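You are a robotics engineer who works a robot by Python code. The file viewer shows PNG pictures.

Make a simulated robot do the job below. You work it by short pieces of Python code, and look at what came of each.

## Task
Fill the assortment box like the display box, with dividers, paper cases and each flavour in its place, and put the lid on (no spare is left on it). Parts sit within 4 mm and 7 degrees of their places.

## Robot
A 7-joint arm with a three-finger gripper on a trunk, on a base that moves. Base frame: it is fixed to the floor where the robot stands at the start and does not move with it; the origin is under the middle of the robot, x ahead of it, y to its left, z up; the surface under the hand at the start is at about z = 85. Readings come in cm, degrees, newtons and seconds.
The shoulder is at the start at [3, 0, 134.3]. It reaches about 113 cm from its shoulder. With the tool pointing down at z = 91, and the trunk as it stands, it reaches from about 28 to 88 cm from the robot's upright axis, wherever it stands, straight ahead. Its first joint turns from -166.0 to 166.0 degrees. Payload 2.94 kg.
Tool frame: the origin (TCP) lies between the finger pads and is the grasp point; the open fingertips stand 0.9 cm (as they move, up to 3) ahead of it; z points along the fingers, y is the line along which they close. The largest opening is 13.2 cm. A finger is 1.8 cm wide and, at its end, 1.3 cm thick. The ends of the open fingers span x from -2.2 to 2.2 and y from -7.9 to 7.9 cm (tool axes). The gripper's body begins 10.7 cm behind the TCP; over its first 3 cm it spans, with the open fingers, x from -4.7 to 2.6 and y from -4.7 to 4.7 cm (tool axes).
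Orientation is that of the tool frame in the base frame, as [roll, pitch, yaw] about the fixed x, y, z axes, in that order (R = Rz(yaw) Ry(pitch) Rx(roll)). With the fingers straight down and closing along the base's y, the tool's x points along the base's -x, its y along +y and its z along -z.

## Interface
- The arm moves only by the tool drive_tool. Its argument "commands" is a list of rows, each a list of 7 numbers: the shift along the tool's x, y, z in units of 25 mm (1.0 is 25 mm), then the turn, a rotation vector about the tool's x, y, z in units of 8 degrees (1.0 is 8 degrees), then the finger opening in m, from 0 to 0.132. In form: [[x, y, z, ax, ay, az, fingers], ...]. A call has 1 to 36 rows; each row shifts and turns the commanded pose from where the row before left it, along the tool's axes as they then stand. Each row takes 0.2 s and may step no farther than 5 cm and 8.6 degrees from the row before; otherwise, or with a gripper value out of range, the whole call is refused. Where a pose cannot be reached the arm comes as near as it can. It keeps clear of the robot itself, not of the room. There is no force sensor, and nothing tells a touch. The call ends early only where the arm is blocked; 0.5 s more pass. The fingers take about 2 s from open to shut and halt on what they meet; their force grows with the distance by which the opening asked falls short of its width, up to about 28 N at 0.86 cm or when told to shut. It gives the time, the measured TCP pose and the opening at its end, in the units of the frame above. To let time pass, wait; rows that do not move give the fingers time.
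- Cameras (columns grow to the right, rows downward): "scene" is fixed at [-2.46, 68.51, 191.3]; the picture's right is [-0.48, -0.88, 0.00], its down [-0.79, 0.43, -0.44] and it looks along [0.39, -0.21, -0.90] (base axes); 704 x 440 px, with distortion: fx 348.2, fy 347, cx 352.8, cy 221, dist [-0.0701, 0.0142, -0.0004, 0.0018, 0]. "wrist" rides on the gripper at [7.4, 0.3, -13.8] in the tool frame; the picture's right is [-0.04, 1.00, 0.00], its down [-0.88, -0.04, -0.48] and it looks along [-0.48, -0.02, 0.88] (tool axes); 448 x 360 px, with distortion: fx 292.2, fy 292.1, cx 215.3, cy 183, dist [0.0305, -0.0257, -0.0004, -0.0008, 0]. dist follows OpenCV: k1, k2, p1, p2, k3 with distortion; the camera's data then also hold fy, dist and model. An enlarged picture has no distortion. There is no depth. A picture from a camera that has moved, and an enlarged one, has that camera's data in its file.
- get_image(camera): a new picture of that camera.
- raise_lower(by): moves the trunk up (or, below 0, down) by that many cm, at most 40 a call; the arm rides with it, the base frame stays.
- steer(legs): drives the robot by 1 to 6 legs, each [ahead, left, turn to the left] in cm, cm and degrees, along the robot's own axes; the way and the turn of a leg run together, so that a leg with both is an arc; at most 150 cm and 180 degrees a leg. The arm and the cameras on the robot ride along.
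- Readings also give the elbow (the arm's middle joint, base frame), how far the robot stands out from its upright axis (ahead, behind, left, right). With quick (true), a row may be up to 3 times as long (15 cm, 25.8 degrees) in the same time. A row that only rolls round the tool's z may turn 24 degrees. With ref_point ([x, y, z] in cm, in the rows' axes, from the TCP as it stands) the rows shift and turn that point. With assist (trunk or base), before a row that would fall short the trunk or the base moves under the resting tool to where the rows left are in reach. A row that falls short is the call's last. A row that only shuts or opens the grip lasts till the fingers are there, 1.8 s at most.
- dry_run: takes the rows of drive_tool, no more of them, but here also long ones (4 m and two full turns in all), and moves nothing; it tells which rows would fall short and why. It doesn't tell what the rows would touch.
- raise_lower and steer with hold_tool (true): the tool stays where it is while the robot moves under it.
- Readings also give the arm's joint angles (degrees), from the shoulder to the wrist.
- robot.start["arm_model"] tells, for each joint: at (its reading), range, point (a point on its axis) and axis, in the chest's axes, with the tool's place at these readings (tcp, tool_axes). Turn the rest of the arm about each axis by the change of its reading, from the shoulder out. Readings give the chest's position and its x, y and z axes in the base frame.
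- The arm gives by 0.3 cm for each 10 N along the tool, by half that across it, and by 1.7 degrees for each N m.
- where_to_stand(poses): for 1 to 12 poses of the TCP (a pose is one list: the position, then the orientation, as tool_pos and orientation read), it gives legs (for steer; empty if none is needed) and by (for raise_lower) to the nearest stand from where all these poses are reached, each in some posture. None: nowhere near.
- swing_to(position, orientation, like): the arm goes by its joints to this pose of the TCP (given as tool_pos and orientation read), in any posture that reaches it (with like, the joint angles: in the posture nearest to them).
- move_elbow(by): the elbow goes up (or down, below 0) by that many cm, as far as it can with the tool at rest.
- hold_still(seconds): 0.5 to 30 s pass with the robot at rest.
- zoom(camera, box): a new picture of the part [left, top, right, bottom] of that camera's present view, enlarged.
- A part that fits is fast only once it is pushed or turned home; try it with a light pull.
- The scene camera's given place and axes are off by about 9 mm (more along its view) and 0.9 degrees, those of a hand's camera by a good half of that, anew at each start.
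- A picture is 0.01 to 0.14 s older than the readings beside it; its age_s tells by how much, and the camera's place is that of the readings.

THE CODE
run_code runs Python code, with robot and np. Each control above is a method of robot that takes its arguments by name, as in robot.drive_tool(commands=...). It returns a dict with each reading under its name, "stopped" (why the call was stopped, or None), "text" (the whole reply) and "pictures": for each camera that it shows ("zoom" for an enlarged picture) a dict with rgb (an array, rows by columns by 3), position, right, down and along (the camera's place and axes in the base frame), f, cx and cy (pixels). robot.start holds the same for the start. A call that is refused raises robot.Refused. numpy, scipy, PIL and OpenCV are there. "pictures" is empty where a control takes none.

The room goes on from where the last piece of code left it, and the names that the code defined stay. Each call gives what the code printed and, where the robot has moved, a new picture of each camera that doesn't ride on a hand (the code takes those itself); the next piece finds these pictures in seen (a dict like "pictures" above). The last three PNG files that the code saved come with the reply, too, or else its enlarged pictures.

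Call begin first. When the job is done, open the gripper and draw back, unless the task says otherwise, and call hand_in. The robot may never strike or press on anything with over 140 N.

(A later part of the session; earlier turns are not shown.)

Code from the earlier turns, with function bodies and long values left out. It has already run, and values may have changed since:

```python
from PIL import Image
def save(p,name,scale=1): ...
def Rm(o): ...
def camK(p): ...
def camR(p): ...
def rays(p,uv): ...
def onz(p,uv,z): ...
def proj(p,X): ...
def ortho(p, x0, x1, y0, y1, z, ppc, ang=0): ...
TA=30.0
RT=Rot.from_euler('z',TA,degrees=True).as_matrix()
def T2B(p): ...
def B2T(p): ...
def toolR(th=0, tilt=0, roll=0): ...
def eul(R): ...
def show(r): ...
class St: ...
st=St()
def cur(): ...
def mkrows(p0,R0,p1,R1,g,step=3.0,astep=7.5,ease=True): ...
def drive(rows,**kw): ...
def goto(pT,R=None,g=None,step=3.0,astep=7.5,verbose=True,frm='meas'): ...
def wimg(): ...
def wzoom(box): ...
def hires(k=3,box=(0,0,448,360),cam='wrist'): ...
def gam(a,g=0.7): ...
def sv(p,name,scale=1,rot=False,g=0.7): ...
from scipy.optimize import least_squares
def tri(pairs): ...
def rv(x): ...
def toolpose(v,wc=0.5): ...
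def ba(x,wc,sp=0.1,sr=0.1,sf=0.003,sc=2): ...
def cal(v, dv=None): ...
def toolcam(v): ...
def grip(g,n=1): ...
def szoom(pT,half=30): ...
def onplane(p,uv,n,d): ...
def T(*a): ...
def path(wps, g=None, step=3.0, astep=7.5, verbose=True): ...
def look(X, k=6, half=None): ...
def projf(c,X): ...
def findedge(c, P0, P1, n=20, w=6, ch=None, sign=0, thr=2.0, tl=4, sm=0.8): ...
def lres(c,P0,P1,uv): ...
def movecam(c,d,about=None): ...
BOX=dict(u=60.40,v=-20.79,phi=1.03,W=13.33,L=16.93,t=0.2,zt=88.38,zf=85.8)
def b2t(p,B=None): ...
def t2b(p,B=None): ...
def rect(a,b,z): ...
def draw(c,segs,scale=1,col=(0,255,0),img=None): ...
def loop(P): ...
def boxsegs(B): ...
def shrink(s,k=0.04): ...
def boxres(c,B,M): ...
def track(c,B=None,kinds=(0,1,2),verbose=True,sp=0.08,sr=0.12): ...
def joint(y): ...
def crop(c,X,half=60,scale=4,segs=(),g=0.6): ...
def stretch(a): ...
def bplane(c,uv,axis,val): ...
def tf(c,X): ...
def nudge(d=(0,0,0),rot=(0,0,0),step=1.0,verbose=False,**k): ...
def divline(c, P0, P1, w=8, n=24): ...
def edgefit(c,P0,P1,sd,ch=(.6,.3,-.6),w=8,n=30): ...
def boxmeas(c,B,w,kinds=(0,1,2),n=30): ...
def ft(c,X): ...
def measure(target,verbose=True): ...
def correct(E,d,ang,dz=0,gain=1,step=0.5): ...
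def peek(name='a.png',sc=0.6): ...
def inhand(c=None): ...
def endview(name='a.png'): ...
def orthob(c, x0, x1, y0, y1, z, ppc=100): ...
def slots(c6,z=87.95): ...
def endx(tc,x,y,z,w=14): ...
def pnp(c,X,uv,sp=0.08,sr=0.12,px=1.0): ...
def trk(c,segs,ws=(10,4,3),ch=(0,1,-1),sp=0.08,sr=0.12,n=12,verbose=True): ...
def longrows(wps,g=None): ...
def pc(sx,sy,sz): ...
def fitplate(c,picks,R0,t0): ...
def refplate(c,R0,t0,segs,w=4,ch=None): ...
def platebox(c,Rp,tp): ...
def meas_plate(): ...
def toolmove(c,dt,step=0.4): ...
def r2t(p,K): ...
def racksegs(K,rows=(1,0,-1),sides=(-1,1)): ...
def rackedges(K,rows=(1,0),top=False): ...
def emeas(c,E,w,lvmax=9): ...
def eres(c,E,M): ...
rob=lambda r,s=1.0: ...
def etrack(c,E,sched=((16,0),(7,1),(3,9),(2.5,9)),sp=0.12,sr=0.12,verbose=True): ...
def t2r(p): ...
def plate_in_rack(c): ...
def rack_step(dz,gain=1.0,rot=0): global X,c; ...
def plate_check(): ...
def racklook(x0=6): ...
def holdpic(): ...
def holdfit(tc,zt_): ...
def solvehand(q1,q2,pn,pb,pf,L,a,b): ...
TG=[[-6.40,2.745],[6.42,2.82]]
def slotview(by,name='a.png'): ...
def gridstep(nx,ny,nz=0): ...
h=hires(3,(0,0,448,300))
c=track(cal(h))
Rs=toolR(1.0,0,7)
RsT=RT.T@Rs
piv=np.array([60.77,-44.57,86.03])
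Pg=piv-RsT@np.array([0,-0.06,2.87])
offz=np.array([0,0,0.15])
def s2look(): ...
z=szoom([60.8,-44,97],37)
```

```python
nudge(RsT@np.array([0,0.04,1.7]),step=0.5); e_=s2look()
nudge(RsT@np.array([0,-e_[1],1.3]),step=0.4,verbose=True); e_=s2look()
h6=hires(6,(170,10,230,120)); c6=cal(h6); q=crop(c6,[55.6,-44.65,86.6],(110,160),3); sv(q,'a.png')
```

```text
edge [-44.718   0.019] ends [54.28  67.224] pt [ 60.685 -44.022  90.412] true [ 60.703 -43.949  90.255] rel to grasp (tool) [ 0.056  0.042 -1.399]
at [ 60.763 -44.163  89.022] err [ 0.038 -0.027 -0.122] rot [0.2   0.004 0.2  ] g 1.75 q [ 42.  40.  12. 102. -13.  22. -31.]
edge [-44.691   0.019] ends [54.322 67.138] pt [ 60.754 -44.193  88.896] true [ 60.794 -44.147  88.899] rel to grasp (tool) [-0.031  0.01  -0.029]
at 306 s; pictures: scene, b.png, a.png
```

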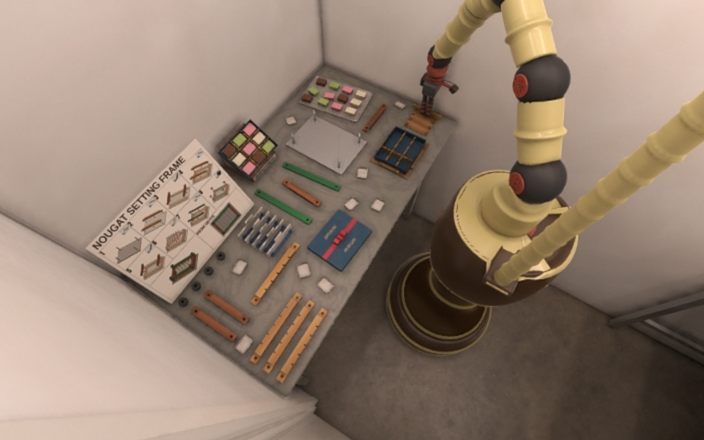

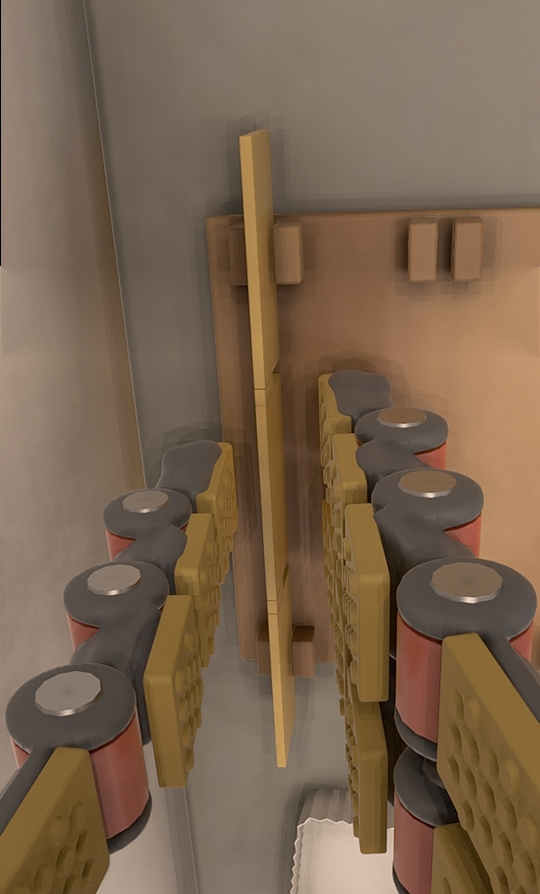

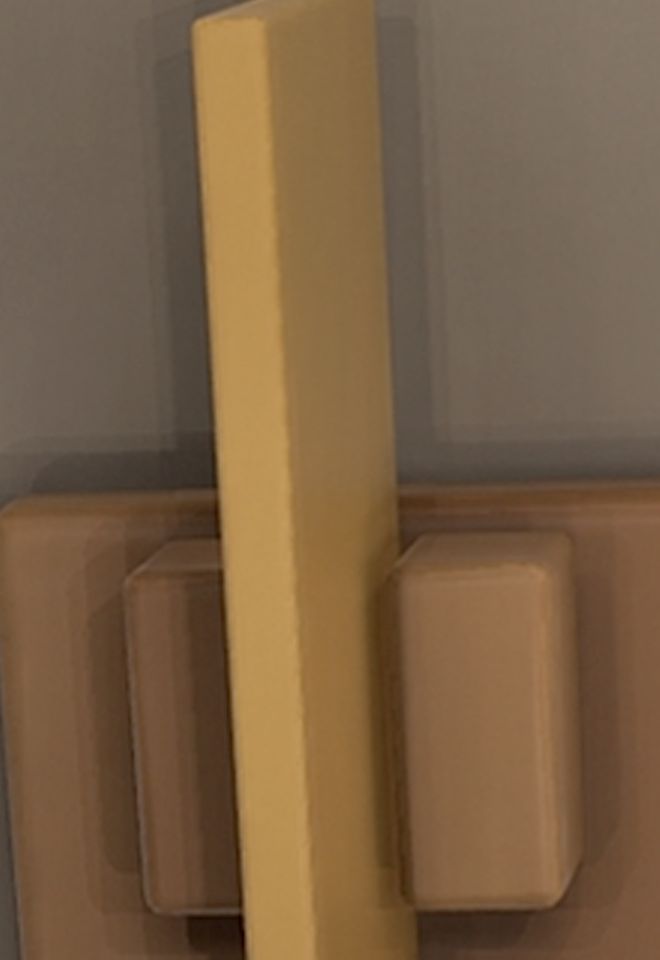

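```python
zp=86.38+(q['pt'][2]-88.899)
Pp=onz(q,[(135,740),(550,740)],zp); m=Pp.mean(0)-[0,0,0.35]; print(Pp,'slot centre in tool',tf(q,m))
ys=tf(q,m)[1]-(-0.06-0.004*4.3)
print('y error',ys)
if abs(ys)<0.06:
    print(grip(0.7,1),grip(0,3)); tc0=holdpic(); holdfit(tc0,1.22)
    nudge(-RsT[:,2]*0.3,step=0.1); tc1=holdpic(); holdfit(tc1,1.22); print(st.last['grip_width'])
    sv(np.hstack([tc0['rgb'],tc1['rgb']]),'a.png',0.7)
```

```text
[[ 56.357 -45.298  86.377]
 [ 56.358 -44.053  86.377]] slot centre in tool [ 4.402 -0.054  2.901]
y error 0.023606727623170627
0.69 0.12
top -y [-0.149 -0.003] 30 bottom +y [ 0.019 -0.003] 30 near 6.476603284665269 far -6.321546551470458
top -y [-0.149 -0.002] 30 bottom +y [ 0.02  -0.003] 30 near 6.477030296229089 far -6.321844087315416
0.12
at 310 s; pictures: scene, a.png
```

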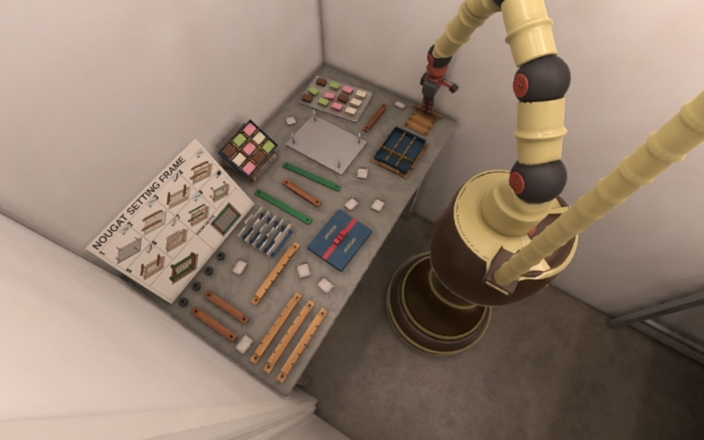

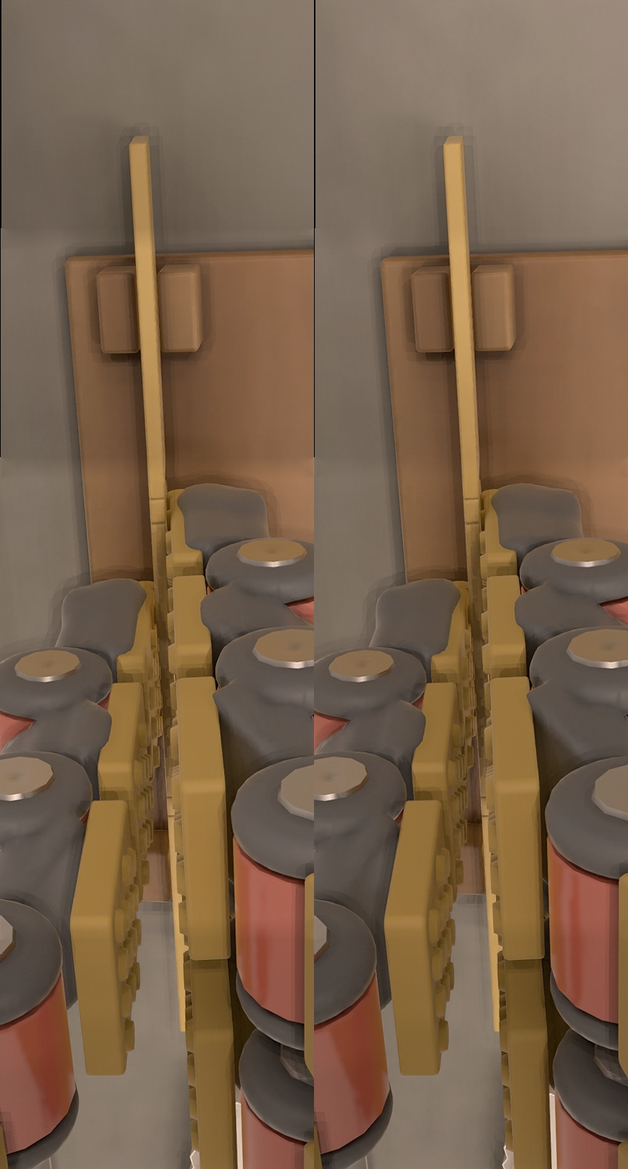

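```python
nudge(-RsT[:,2]*0.9+[0,-0.04,0],step=0.12); print(st.last['grip_width']); tc=holdpic(); holdfit(tc,1.25)
assert st.last['grip_width']>0.08
nudge(-RsT[:,2]*3.5,step=1.0)
P=b2t([0.05,-2.75,92.4])
path([([60.75,-38,94.5],None),([P[0],P[1],94],toolR(BOX['phi']+0.2)),(P,None)],step=1.5,astep=6)
tc=holdpic(); a,b=holdfit(tc,1.25)
q1=crop(tc,[6.4,0,2.2],(70,70),4); q2=crop(tc,[-6.35,0,1.3],(70,70),4)
Image.fromarray(np.hstack([stretch(q1['rgb']),stretch(q2['rgb'])])).save('b.png')
h=hires(3,(0,0,448,300)); sv(h,'a.png')
```

```text
0.12
top -y [-0.151 -0.004] 30 bottom +y [ 0.028 -0.005] 30 near 6.474148419110738 far -6.34831764105063
at [ 60.484 -23.662  92.4  ] err [0.073 0.05  0.12 ] rot [ 0.302 -0.094 -0.158] g 0.12 q [ 26.  27.  17. 116.   1.  19. -28.]
top -y [-0.152 -0.004] 30 bottom +y [ 0.03  -0.004] 30 near 6.547111747373363 far -6.346663623393847
at 318 s; pictures: scene, b.png, a.png
```

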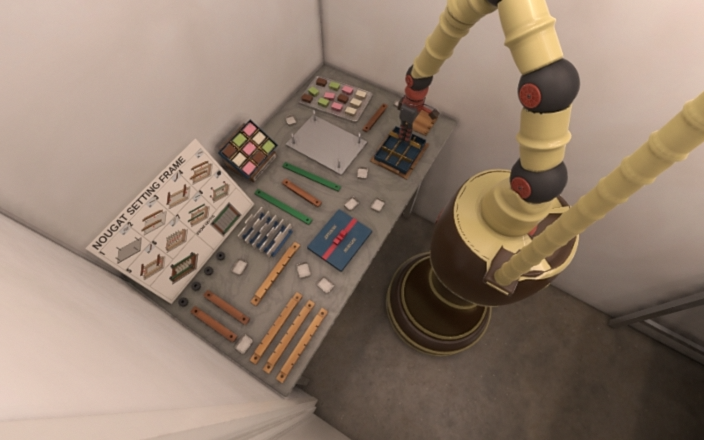

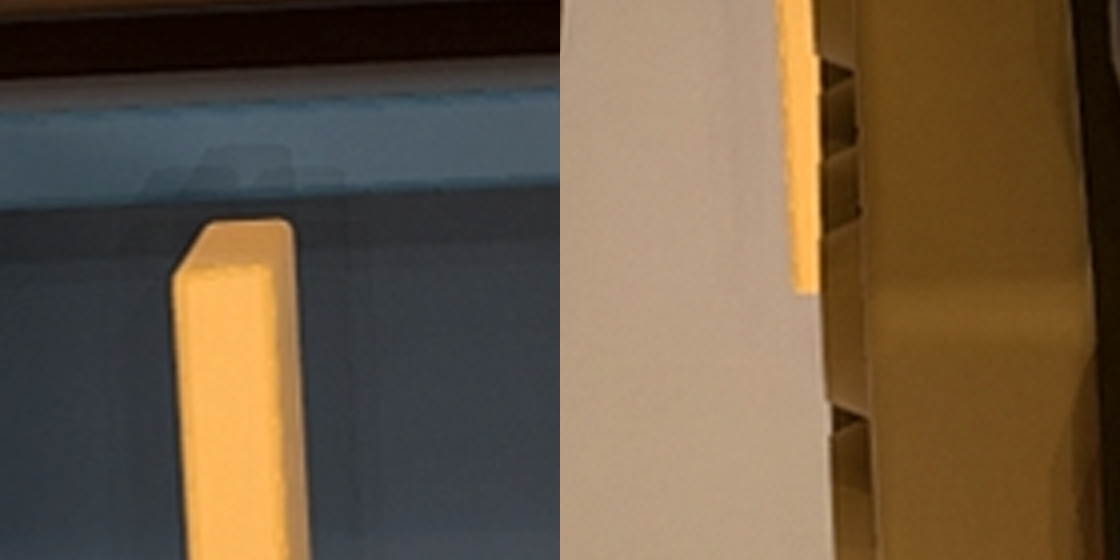

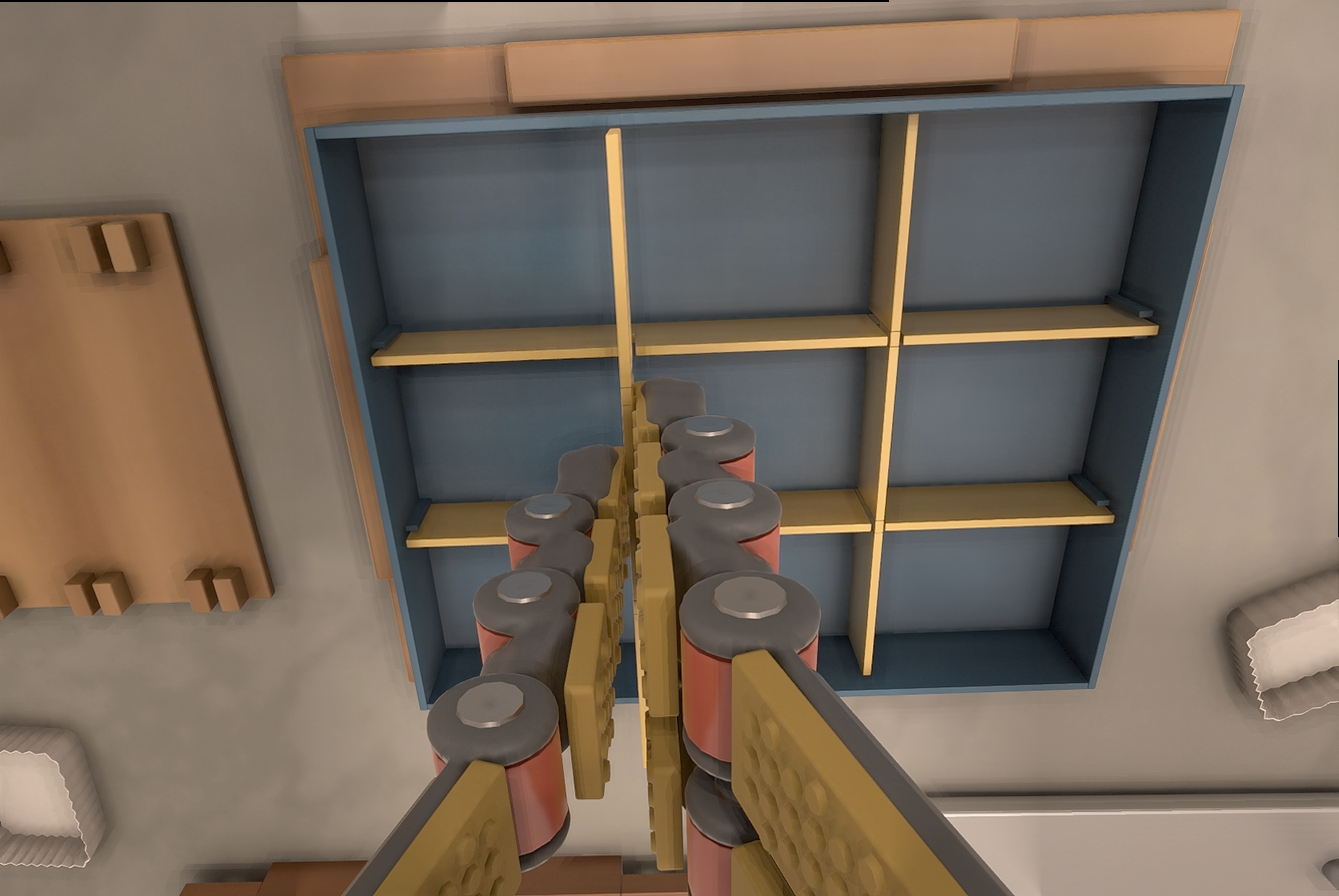

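```python
HD=solvehand(q1,q2,(173,272),(292,219),(236,294),12.82,a,b); print(HD)
c=track(cal(h)); SL2=slots(c)
def gcorrect(d,dz=0,wx=1.0):
    Rb=rv([0,0,BOX['phi']+TA])[:2,:2]; g=Rb@d/0.1; best=None
    for nx in range(int(np.floor(g[0]))-1,int(np.floor(g[0]))+3):
        for ny in range(int(np.floor(g[1]))-1,int(np.floor(g[1]))+3):
            e=Rb.T@np.array([nx,ny])*0.1-d; s=max(abs(e[0])*wx,abs(e[1]))
            if best is None or s<best[0]: best=(s,nx,ny)
    gridstep(best[1],best[2],round(dz/0.1))
TG=[[-6.40,-2.87],[6.42,-2.755]]
E,d,ang=measure(TG)
gcorrect(d,dz=-(E[:,2].min()-88.7)); E,d,ang=measure(TG)
for i in range(2):
    if abs(d[0])>0.045: gcorrect(d,wx=2); E,d,ang=measure(TG)
if abs(d[0])<=0.05:
    gridstep(0,0,-5); E,d,ang=measure(TG); inhand()
endview()
```

```text
top z 1.2492548314765577 [ 6.469 -0.176  1.249] [-6.351 -0.123  1.249] [6.47  0.001 3.219]
[[ 6.47  -0.092  3.219]
 [-6.35  -0.039  3.219]]
track d [-0.099  0.013 -0.022 -0.074 -0.035  0.004] n 240 med|r| 0.11 sides [0, 1, 2, 3]
-1 -1 [-2.173 -2.814  0.403  0.195]
-1 1 [-2.168  2.824  0.338  0.193]
1 -1 [ 2.28  -2.836  0.242  0.16 ]
1 1 [2.203 2.831 0.333 0.193]
ends [-6.472 -2.764 89.22 ] [ 6.348 -2.697 89.25 ] corr [ 0.072 -0.082] ang 0.214 n 239 res 0.10 roll [0.128 0.232]
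ends [-6.417 -2.753 88.722] [ 6.403 -2.686 88.755] corr [ 0.017 -0.093] ang 0.215 n 242 res 0.12 roll [0.143 0.193]
ends [-6.468 -2.837 88.22 ] [ 6.352 -2.772 88.256] corr [ 0.068 -0.008] ang 0.222 n 239 res 0.09 roll [0.153 0.204]
inhand: near y -0.088 slope -0.0039 end x 6.549
at 320 s; pictures: scene, a.png
```

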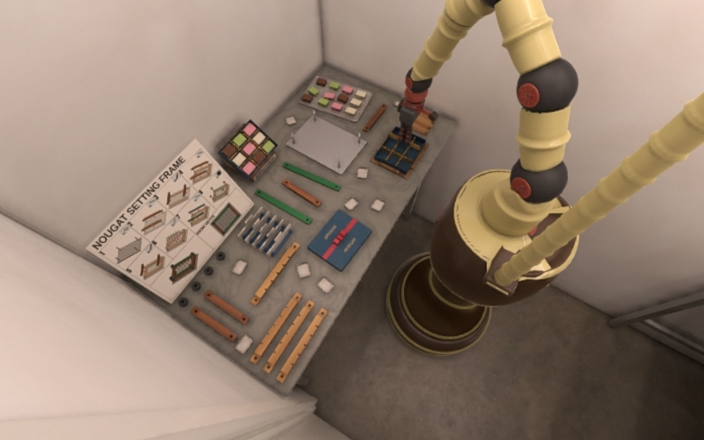

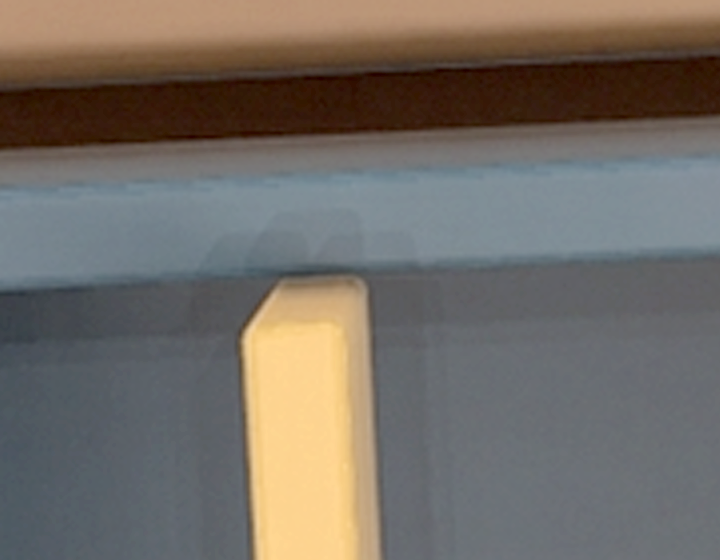

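```python
gridstep(1,0,-1); E,d,ang=measure(TG)
q=slotview(-2.8)
```

```text
ends [-6.364 -2.879 88.061] [ 6.456 -2.828 88.089] corr [-0.036  0.041] ang 0.287 n 239 res 0.10 roll [0.119 0.237]
at 321 s; pictures: scene, a.png
```

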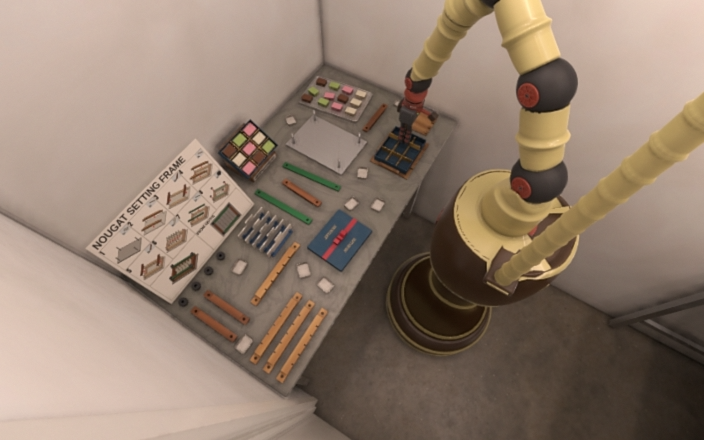

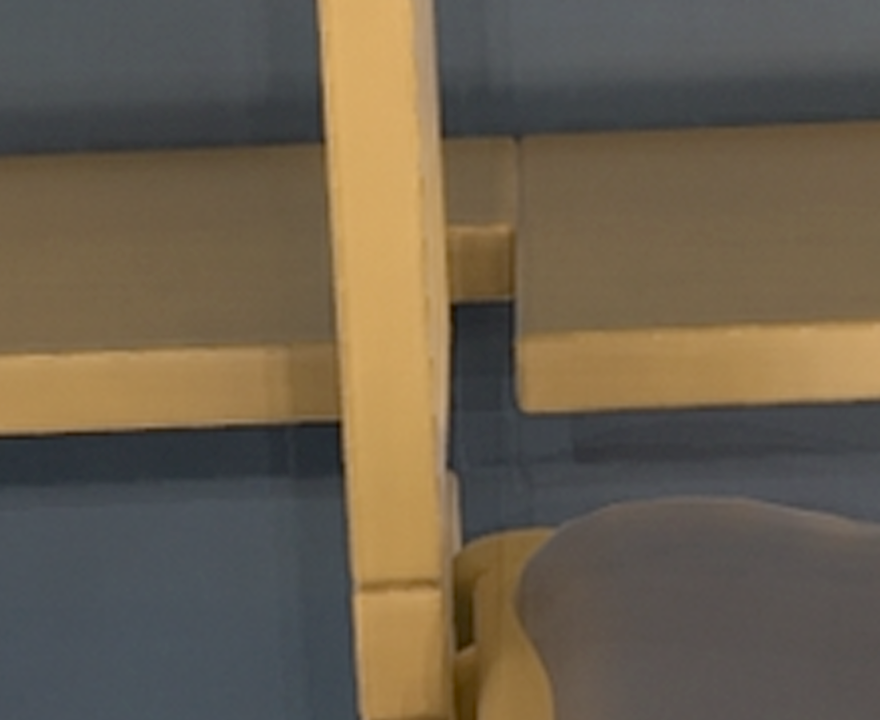

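```python
TG=[[-6.40,-2.76],[6.42,-2.76]]
gridstep(-1,1,0); E,d,ang=measure(TG)
if abs(d).max()<0.06:
    gridstep(0,0,-4); E,d,ang=measure(TG)
    gridstep(0,0,-int(round((E[:,2].mean()-87.28)/0.1))); E,d,ang=measure(TG); inhand()
q=slotview(-2.76)
```

```text
ends [-6.363 -2.759 88.108] [ 6.457 -2.707 88.139] corr [-0.037 -0.027] ang -0.233 n 241 res 0.11 roll [0.137 0.21 ]
ends [-6.362 -2.784 87.726] [ 6.458 -2.73  87.753] corr [-0.038 -0.003] ang -0.241 n 240 res 0.09 roll [0.116 0.211]
ends [-6.377 -2.754 87.222] [ 6.443 -2.702 87.259] corr [-0.023 -0.032] ang -0.233 n 238 res 0.11 roll [0.161 0.199]
inhand: near y -0.089 slope -0.0039 end x 6.480
at 324 s; pictures: scene, a.png
```

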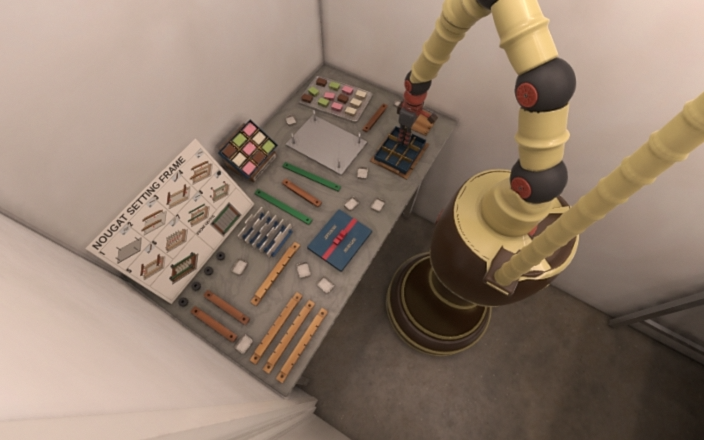

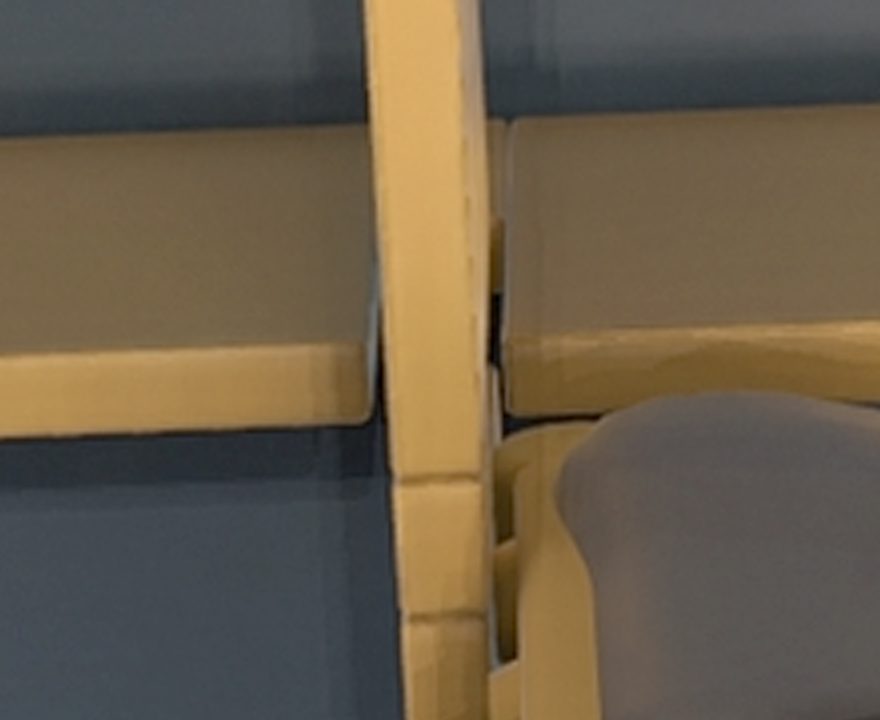

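```python
print(grip(0.55,3))
h=hires(3,(0,0,448,300)); c=track(cal(h)); st.c=c
q=slotview(-2.76)
nudge([0,0,1.0],step=0.4); nudge([0,0,4],step=2)
path([([57,-14,96],toolR(1.0))],g=13.2); grip(13.2)
h=hires(3); cG=track(cal(h)); sv(h,'b.png')
```

```text
0.61
track d [-0.055 -0.035 -0.03  -0.114 -0.11  -0.078] n 238 med|r| 0.10 sides [0, 1, 2, 3]
at [ 57. -14.  96.] err [0.134 0.239 0.09 ] rot [ 0.  -0.   0.2] g 12.49 q [ 16.  17.  19. 126.   0.  18. -17.]
track d [-0.166 -0.151 -0.019 -0.006 -0.032 -0.001] n 237 med|r| 0.11 sides [0, 1, 2, 3]
at 330 s; pictures: scene, a.png, b.png
```

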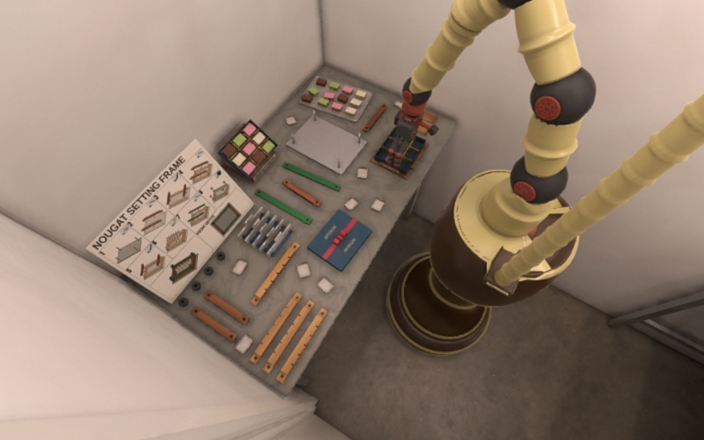

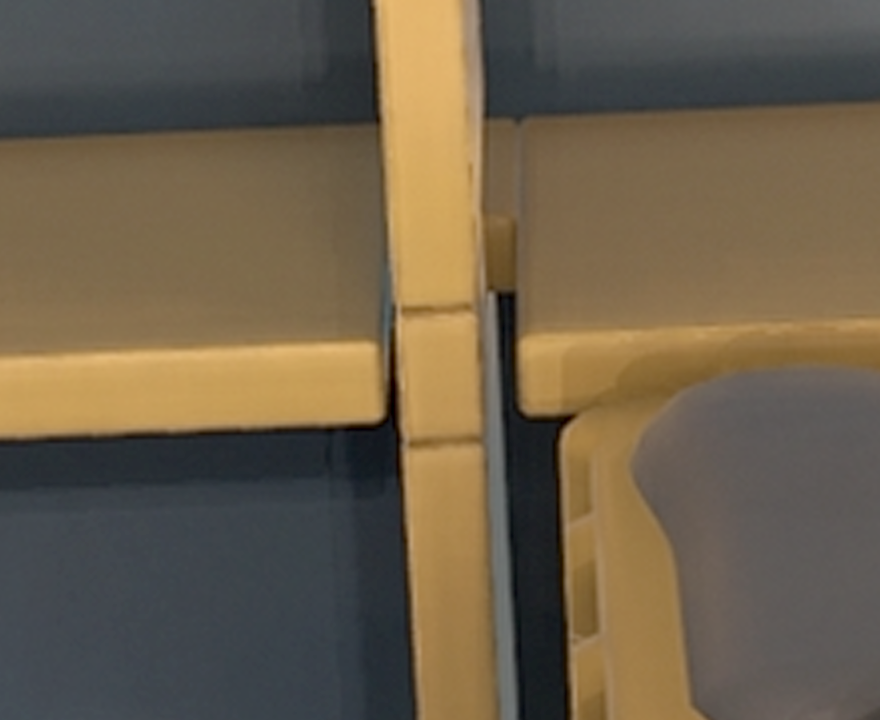

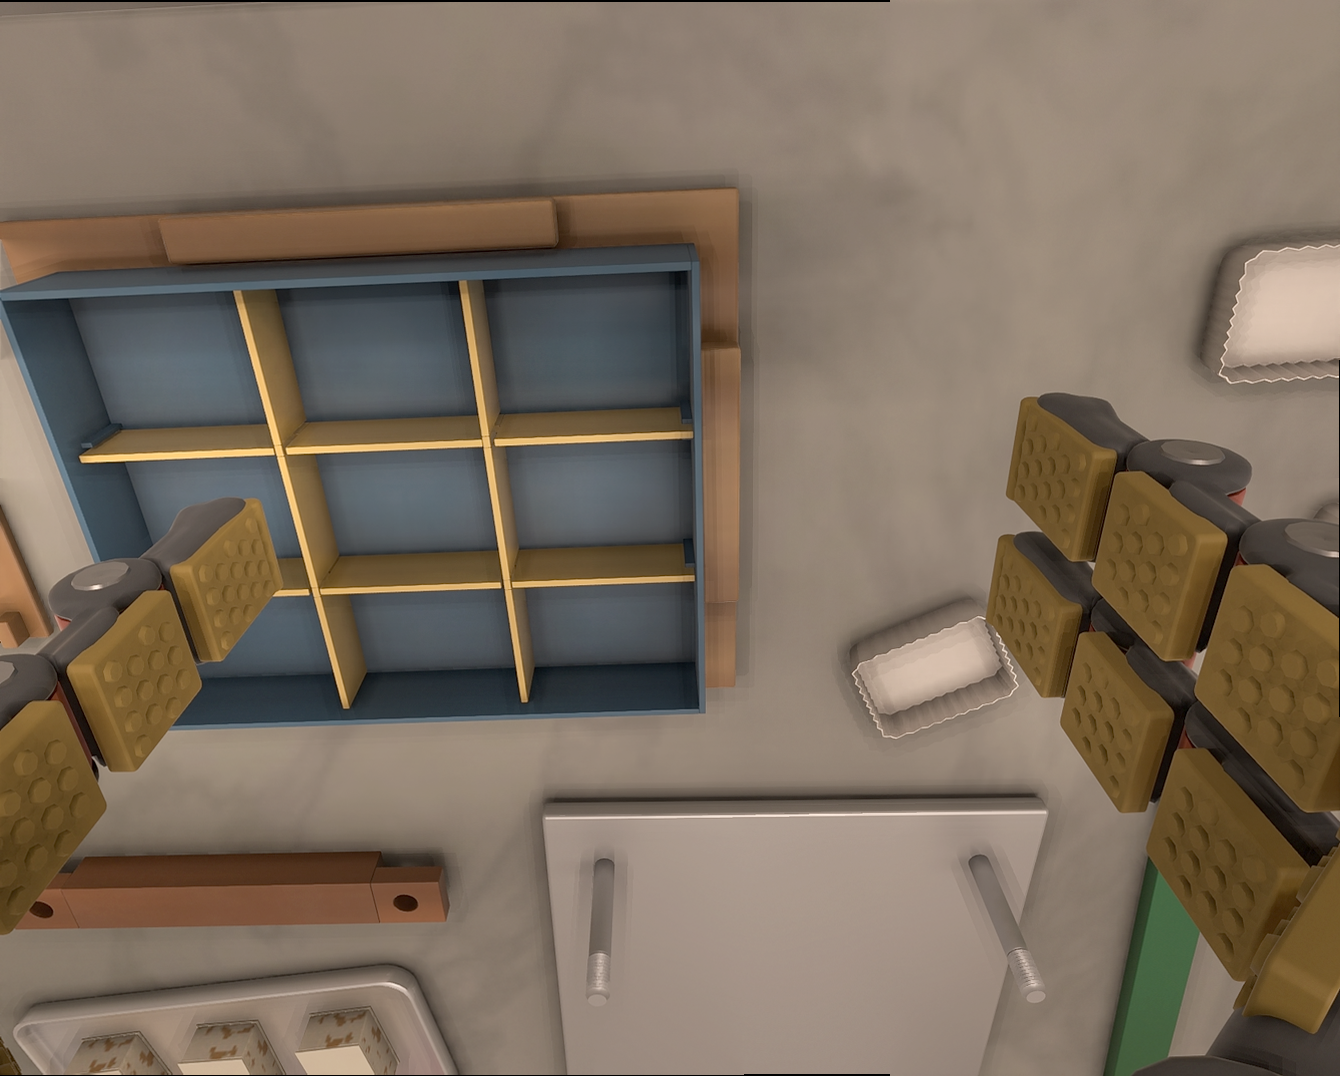

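```python
path([([67,-4.5,94],toolR(25))])
hA=look([[64,-7,85.4],[69,-1,87],[64,-1,85.4],[69,-7,87]],6); cA=cal(hA); sv(hA,'a.png',1.5)
path([([59,-6.5,94],toolR(25))])
hB=look([[64,-7,85.4],[69,-1,87],[64,-1,85.4],[69,-7,87]],6); cB=cal(hB); sv(hB,'b.png',1.5)
```

```text
at [67.  -4.5 94. ] err [-0.158  0.053  0.06 ] rot [0.091 0.042 0.1  ] g 13.2 q [  2.  26.  18. 113.   0.  23. -27.]
at [59.  -6.5 94. ] err [-0.     0.011  0.09 ] rot [ 0.   0.  -0.1] g 13.2 q [  5.  19.  21. 123.   1.  16. -30.]
at 334 s; pictures: scene, a.png, b.png
```

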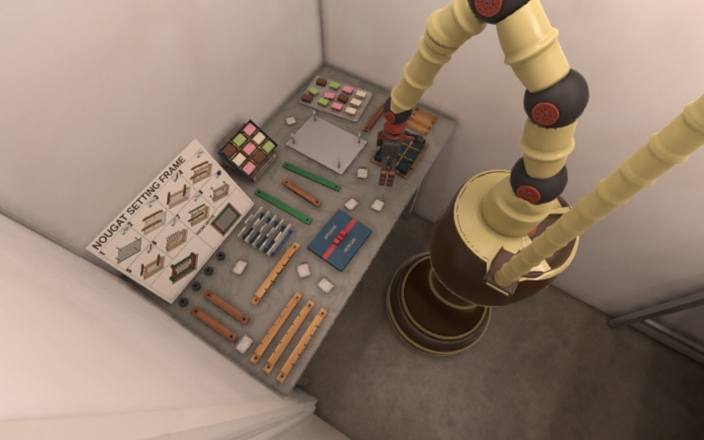

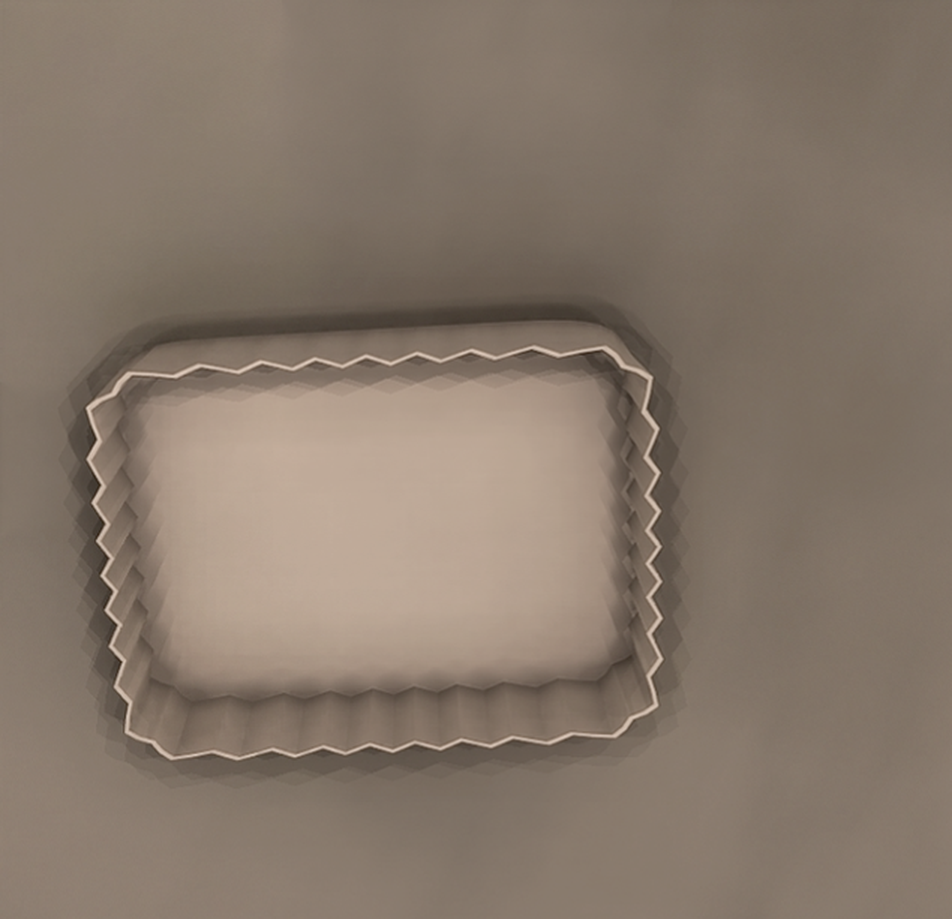

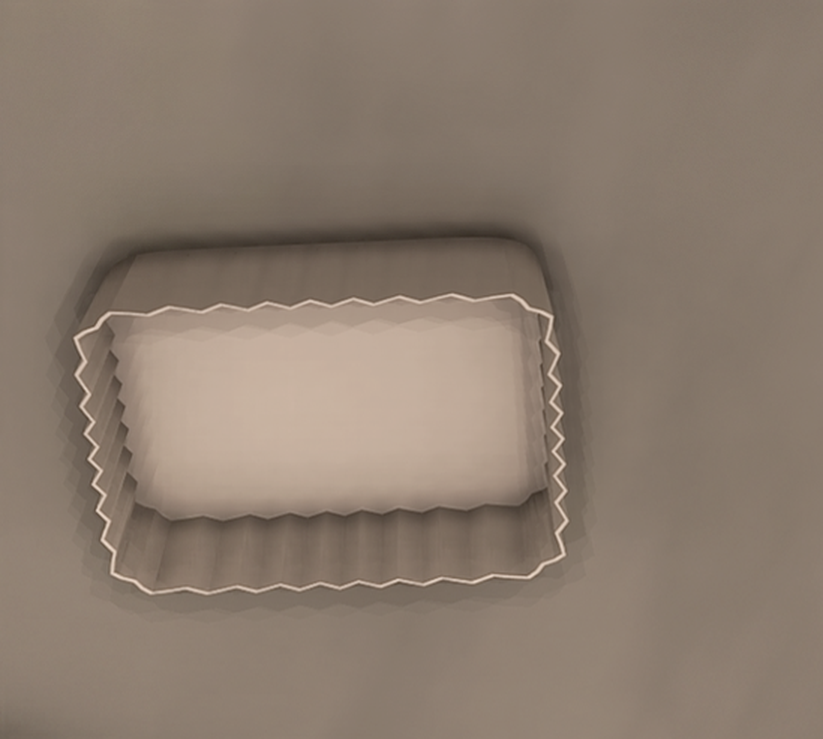

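```python
pa=np.array([(130,374),(611,347),(651,378),(657,707),(617,736),(172,758),(128,733),(88,407)])/1.5-0.17
pb=np.array([(108,313),(515,295),(552,317),(564,555),(532,577),(152,593),(112,574),(75,338)])/1.5-0.17
Xs=np.array([T((cA,a_),(cB,b_))[0] for a_,b_ in zip(pa,pb)]); print(Xs)
zr=Xs[:,2].mean()
print('floor',T((cA,np.array((190,697))/1.5),(cB,np.array((172,519))/1.5)),T((cA,np.array((603,679))/1.5),(cB,np.array((519,505))/1.5)))
Xa=onz(cA,pa,zr); cen=Xa.mean(0); dv=(Xa[1]-Xa[0])+(Xa[4]-Xa[5]); an=np.degrees(np.arctan2(dv[1],dv[0])); print(cen,an,((Xa-cen)@rv([0,0,an]))[:,:2])
print('foot',(onz(cA,np.array([(165,340),(380,329),(590,321)])/1.5,85.37)-cen)@rv([0,0,an]),(onz(cB,np.array([(135,252),(330,243),(510,238)])/1.5,85.37)-cen)@rv([0,0,an]))
path([([70,-10,100],toolR(0)),([88,-30,99],None)])
h=hires(3); cT1=cal(h); sv(h,'a.png')
```

```text
[[66.731 -7.075 86.442]
 [64.986 -3.524 86.5  ]
 [65.097 -3.099 86.477]
 [67.75  -1.814 86.423]
 [68.132 -2.016 86.433]
 [69.856 -5.555 86.411]
 [69.788 -6.005 86.398]
 [67.117 -7.292 86.468]]
floor (array([69.687, -5.524, 85.367]), array([0.01, 0.01])) (array([68.053, -2.152, 85.41 ]), array([0.05, 0.05]))
[67.424 -4.52  86.444] 115.85862857016657 [[-1.965  1.731]
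 [ 1.994  1.736]
 [ 2.317  1.459]
 [ 2.324 -1.475]
 [ 1.968 -1.732]
 [-1.966 -1.727]
 [-2.329 -1.467]
 [-2.343  1.474]]
foot [[-1.772  1.711 -1.074]
 [ 0.08   1.704 -1.074]
 [ 1.88   1.672 -1.074]] [[-1.892  1.759 -1.074]
 [ 0.078  1.755 -1.074]
 [ 1.886  1.714 -1.074]]
at [ 88. -30.  99.] err [ 0.053 -0.007 -0.08 ] rot [0.299 0.201 0.299] g 13.2 q [ 21.  51.   5.  70.   0.  54. -22.]
at 339 s; pictures: scene, a.png
```

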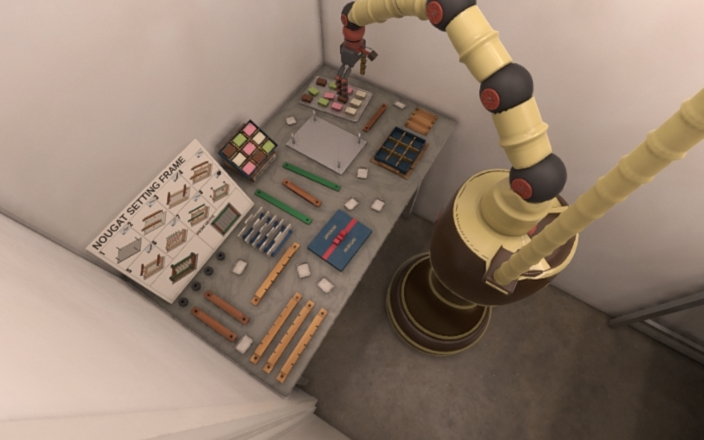

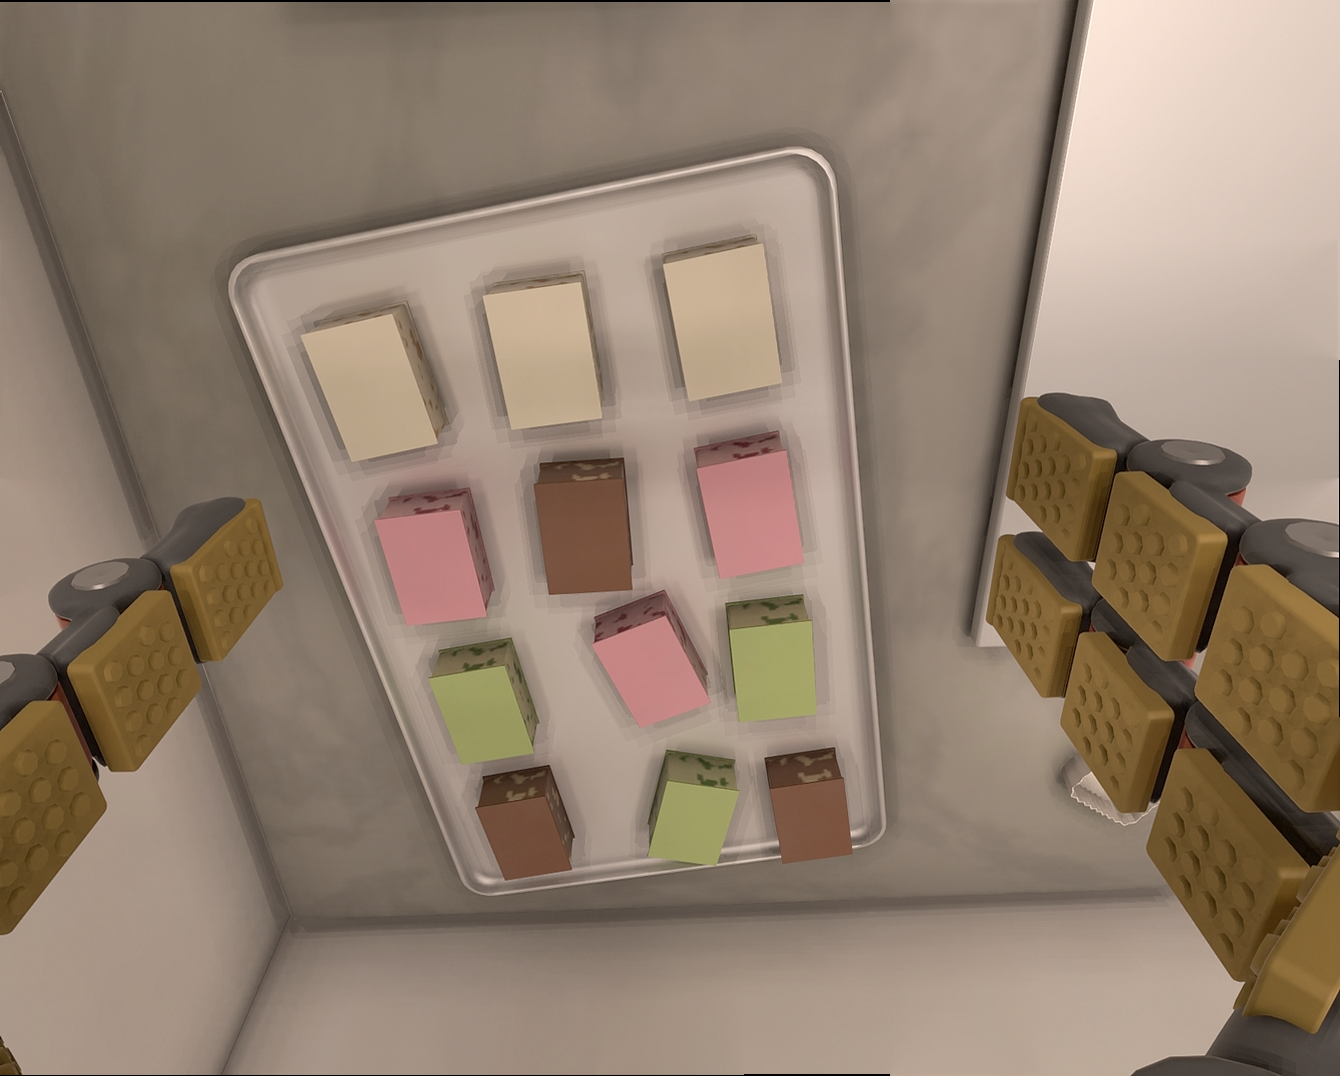

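```python
path([([97,-31,97],None)])
h=hires(3); cT2=cal(h); sv(h,'a.png')
path([([88,-25,104],None),([82,10,108],None)])
h=hires(3); cD=cal(h); sv(h,'b.png')
```

```text
at [ 97. -31.  97.] err [ 0.009  0.164 -0.1  ] rot [0.299 0.301 0.299] g 13.2 q [ 19.  70.  -3.  45.   0.  68. -20.]
at [ 82.  10. 108.] err [-0.037  0.125  0.09 ] rot [0.199 0.201 0.3  ] g 13.2 q [-12.  31.  10.  87.   0.  52.  11.]
at 346 s; pictures: scene, a.png, b.png
```

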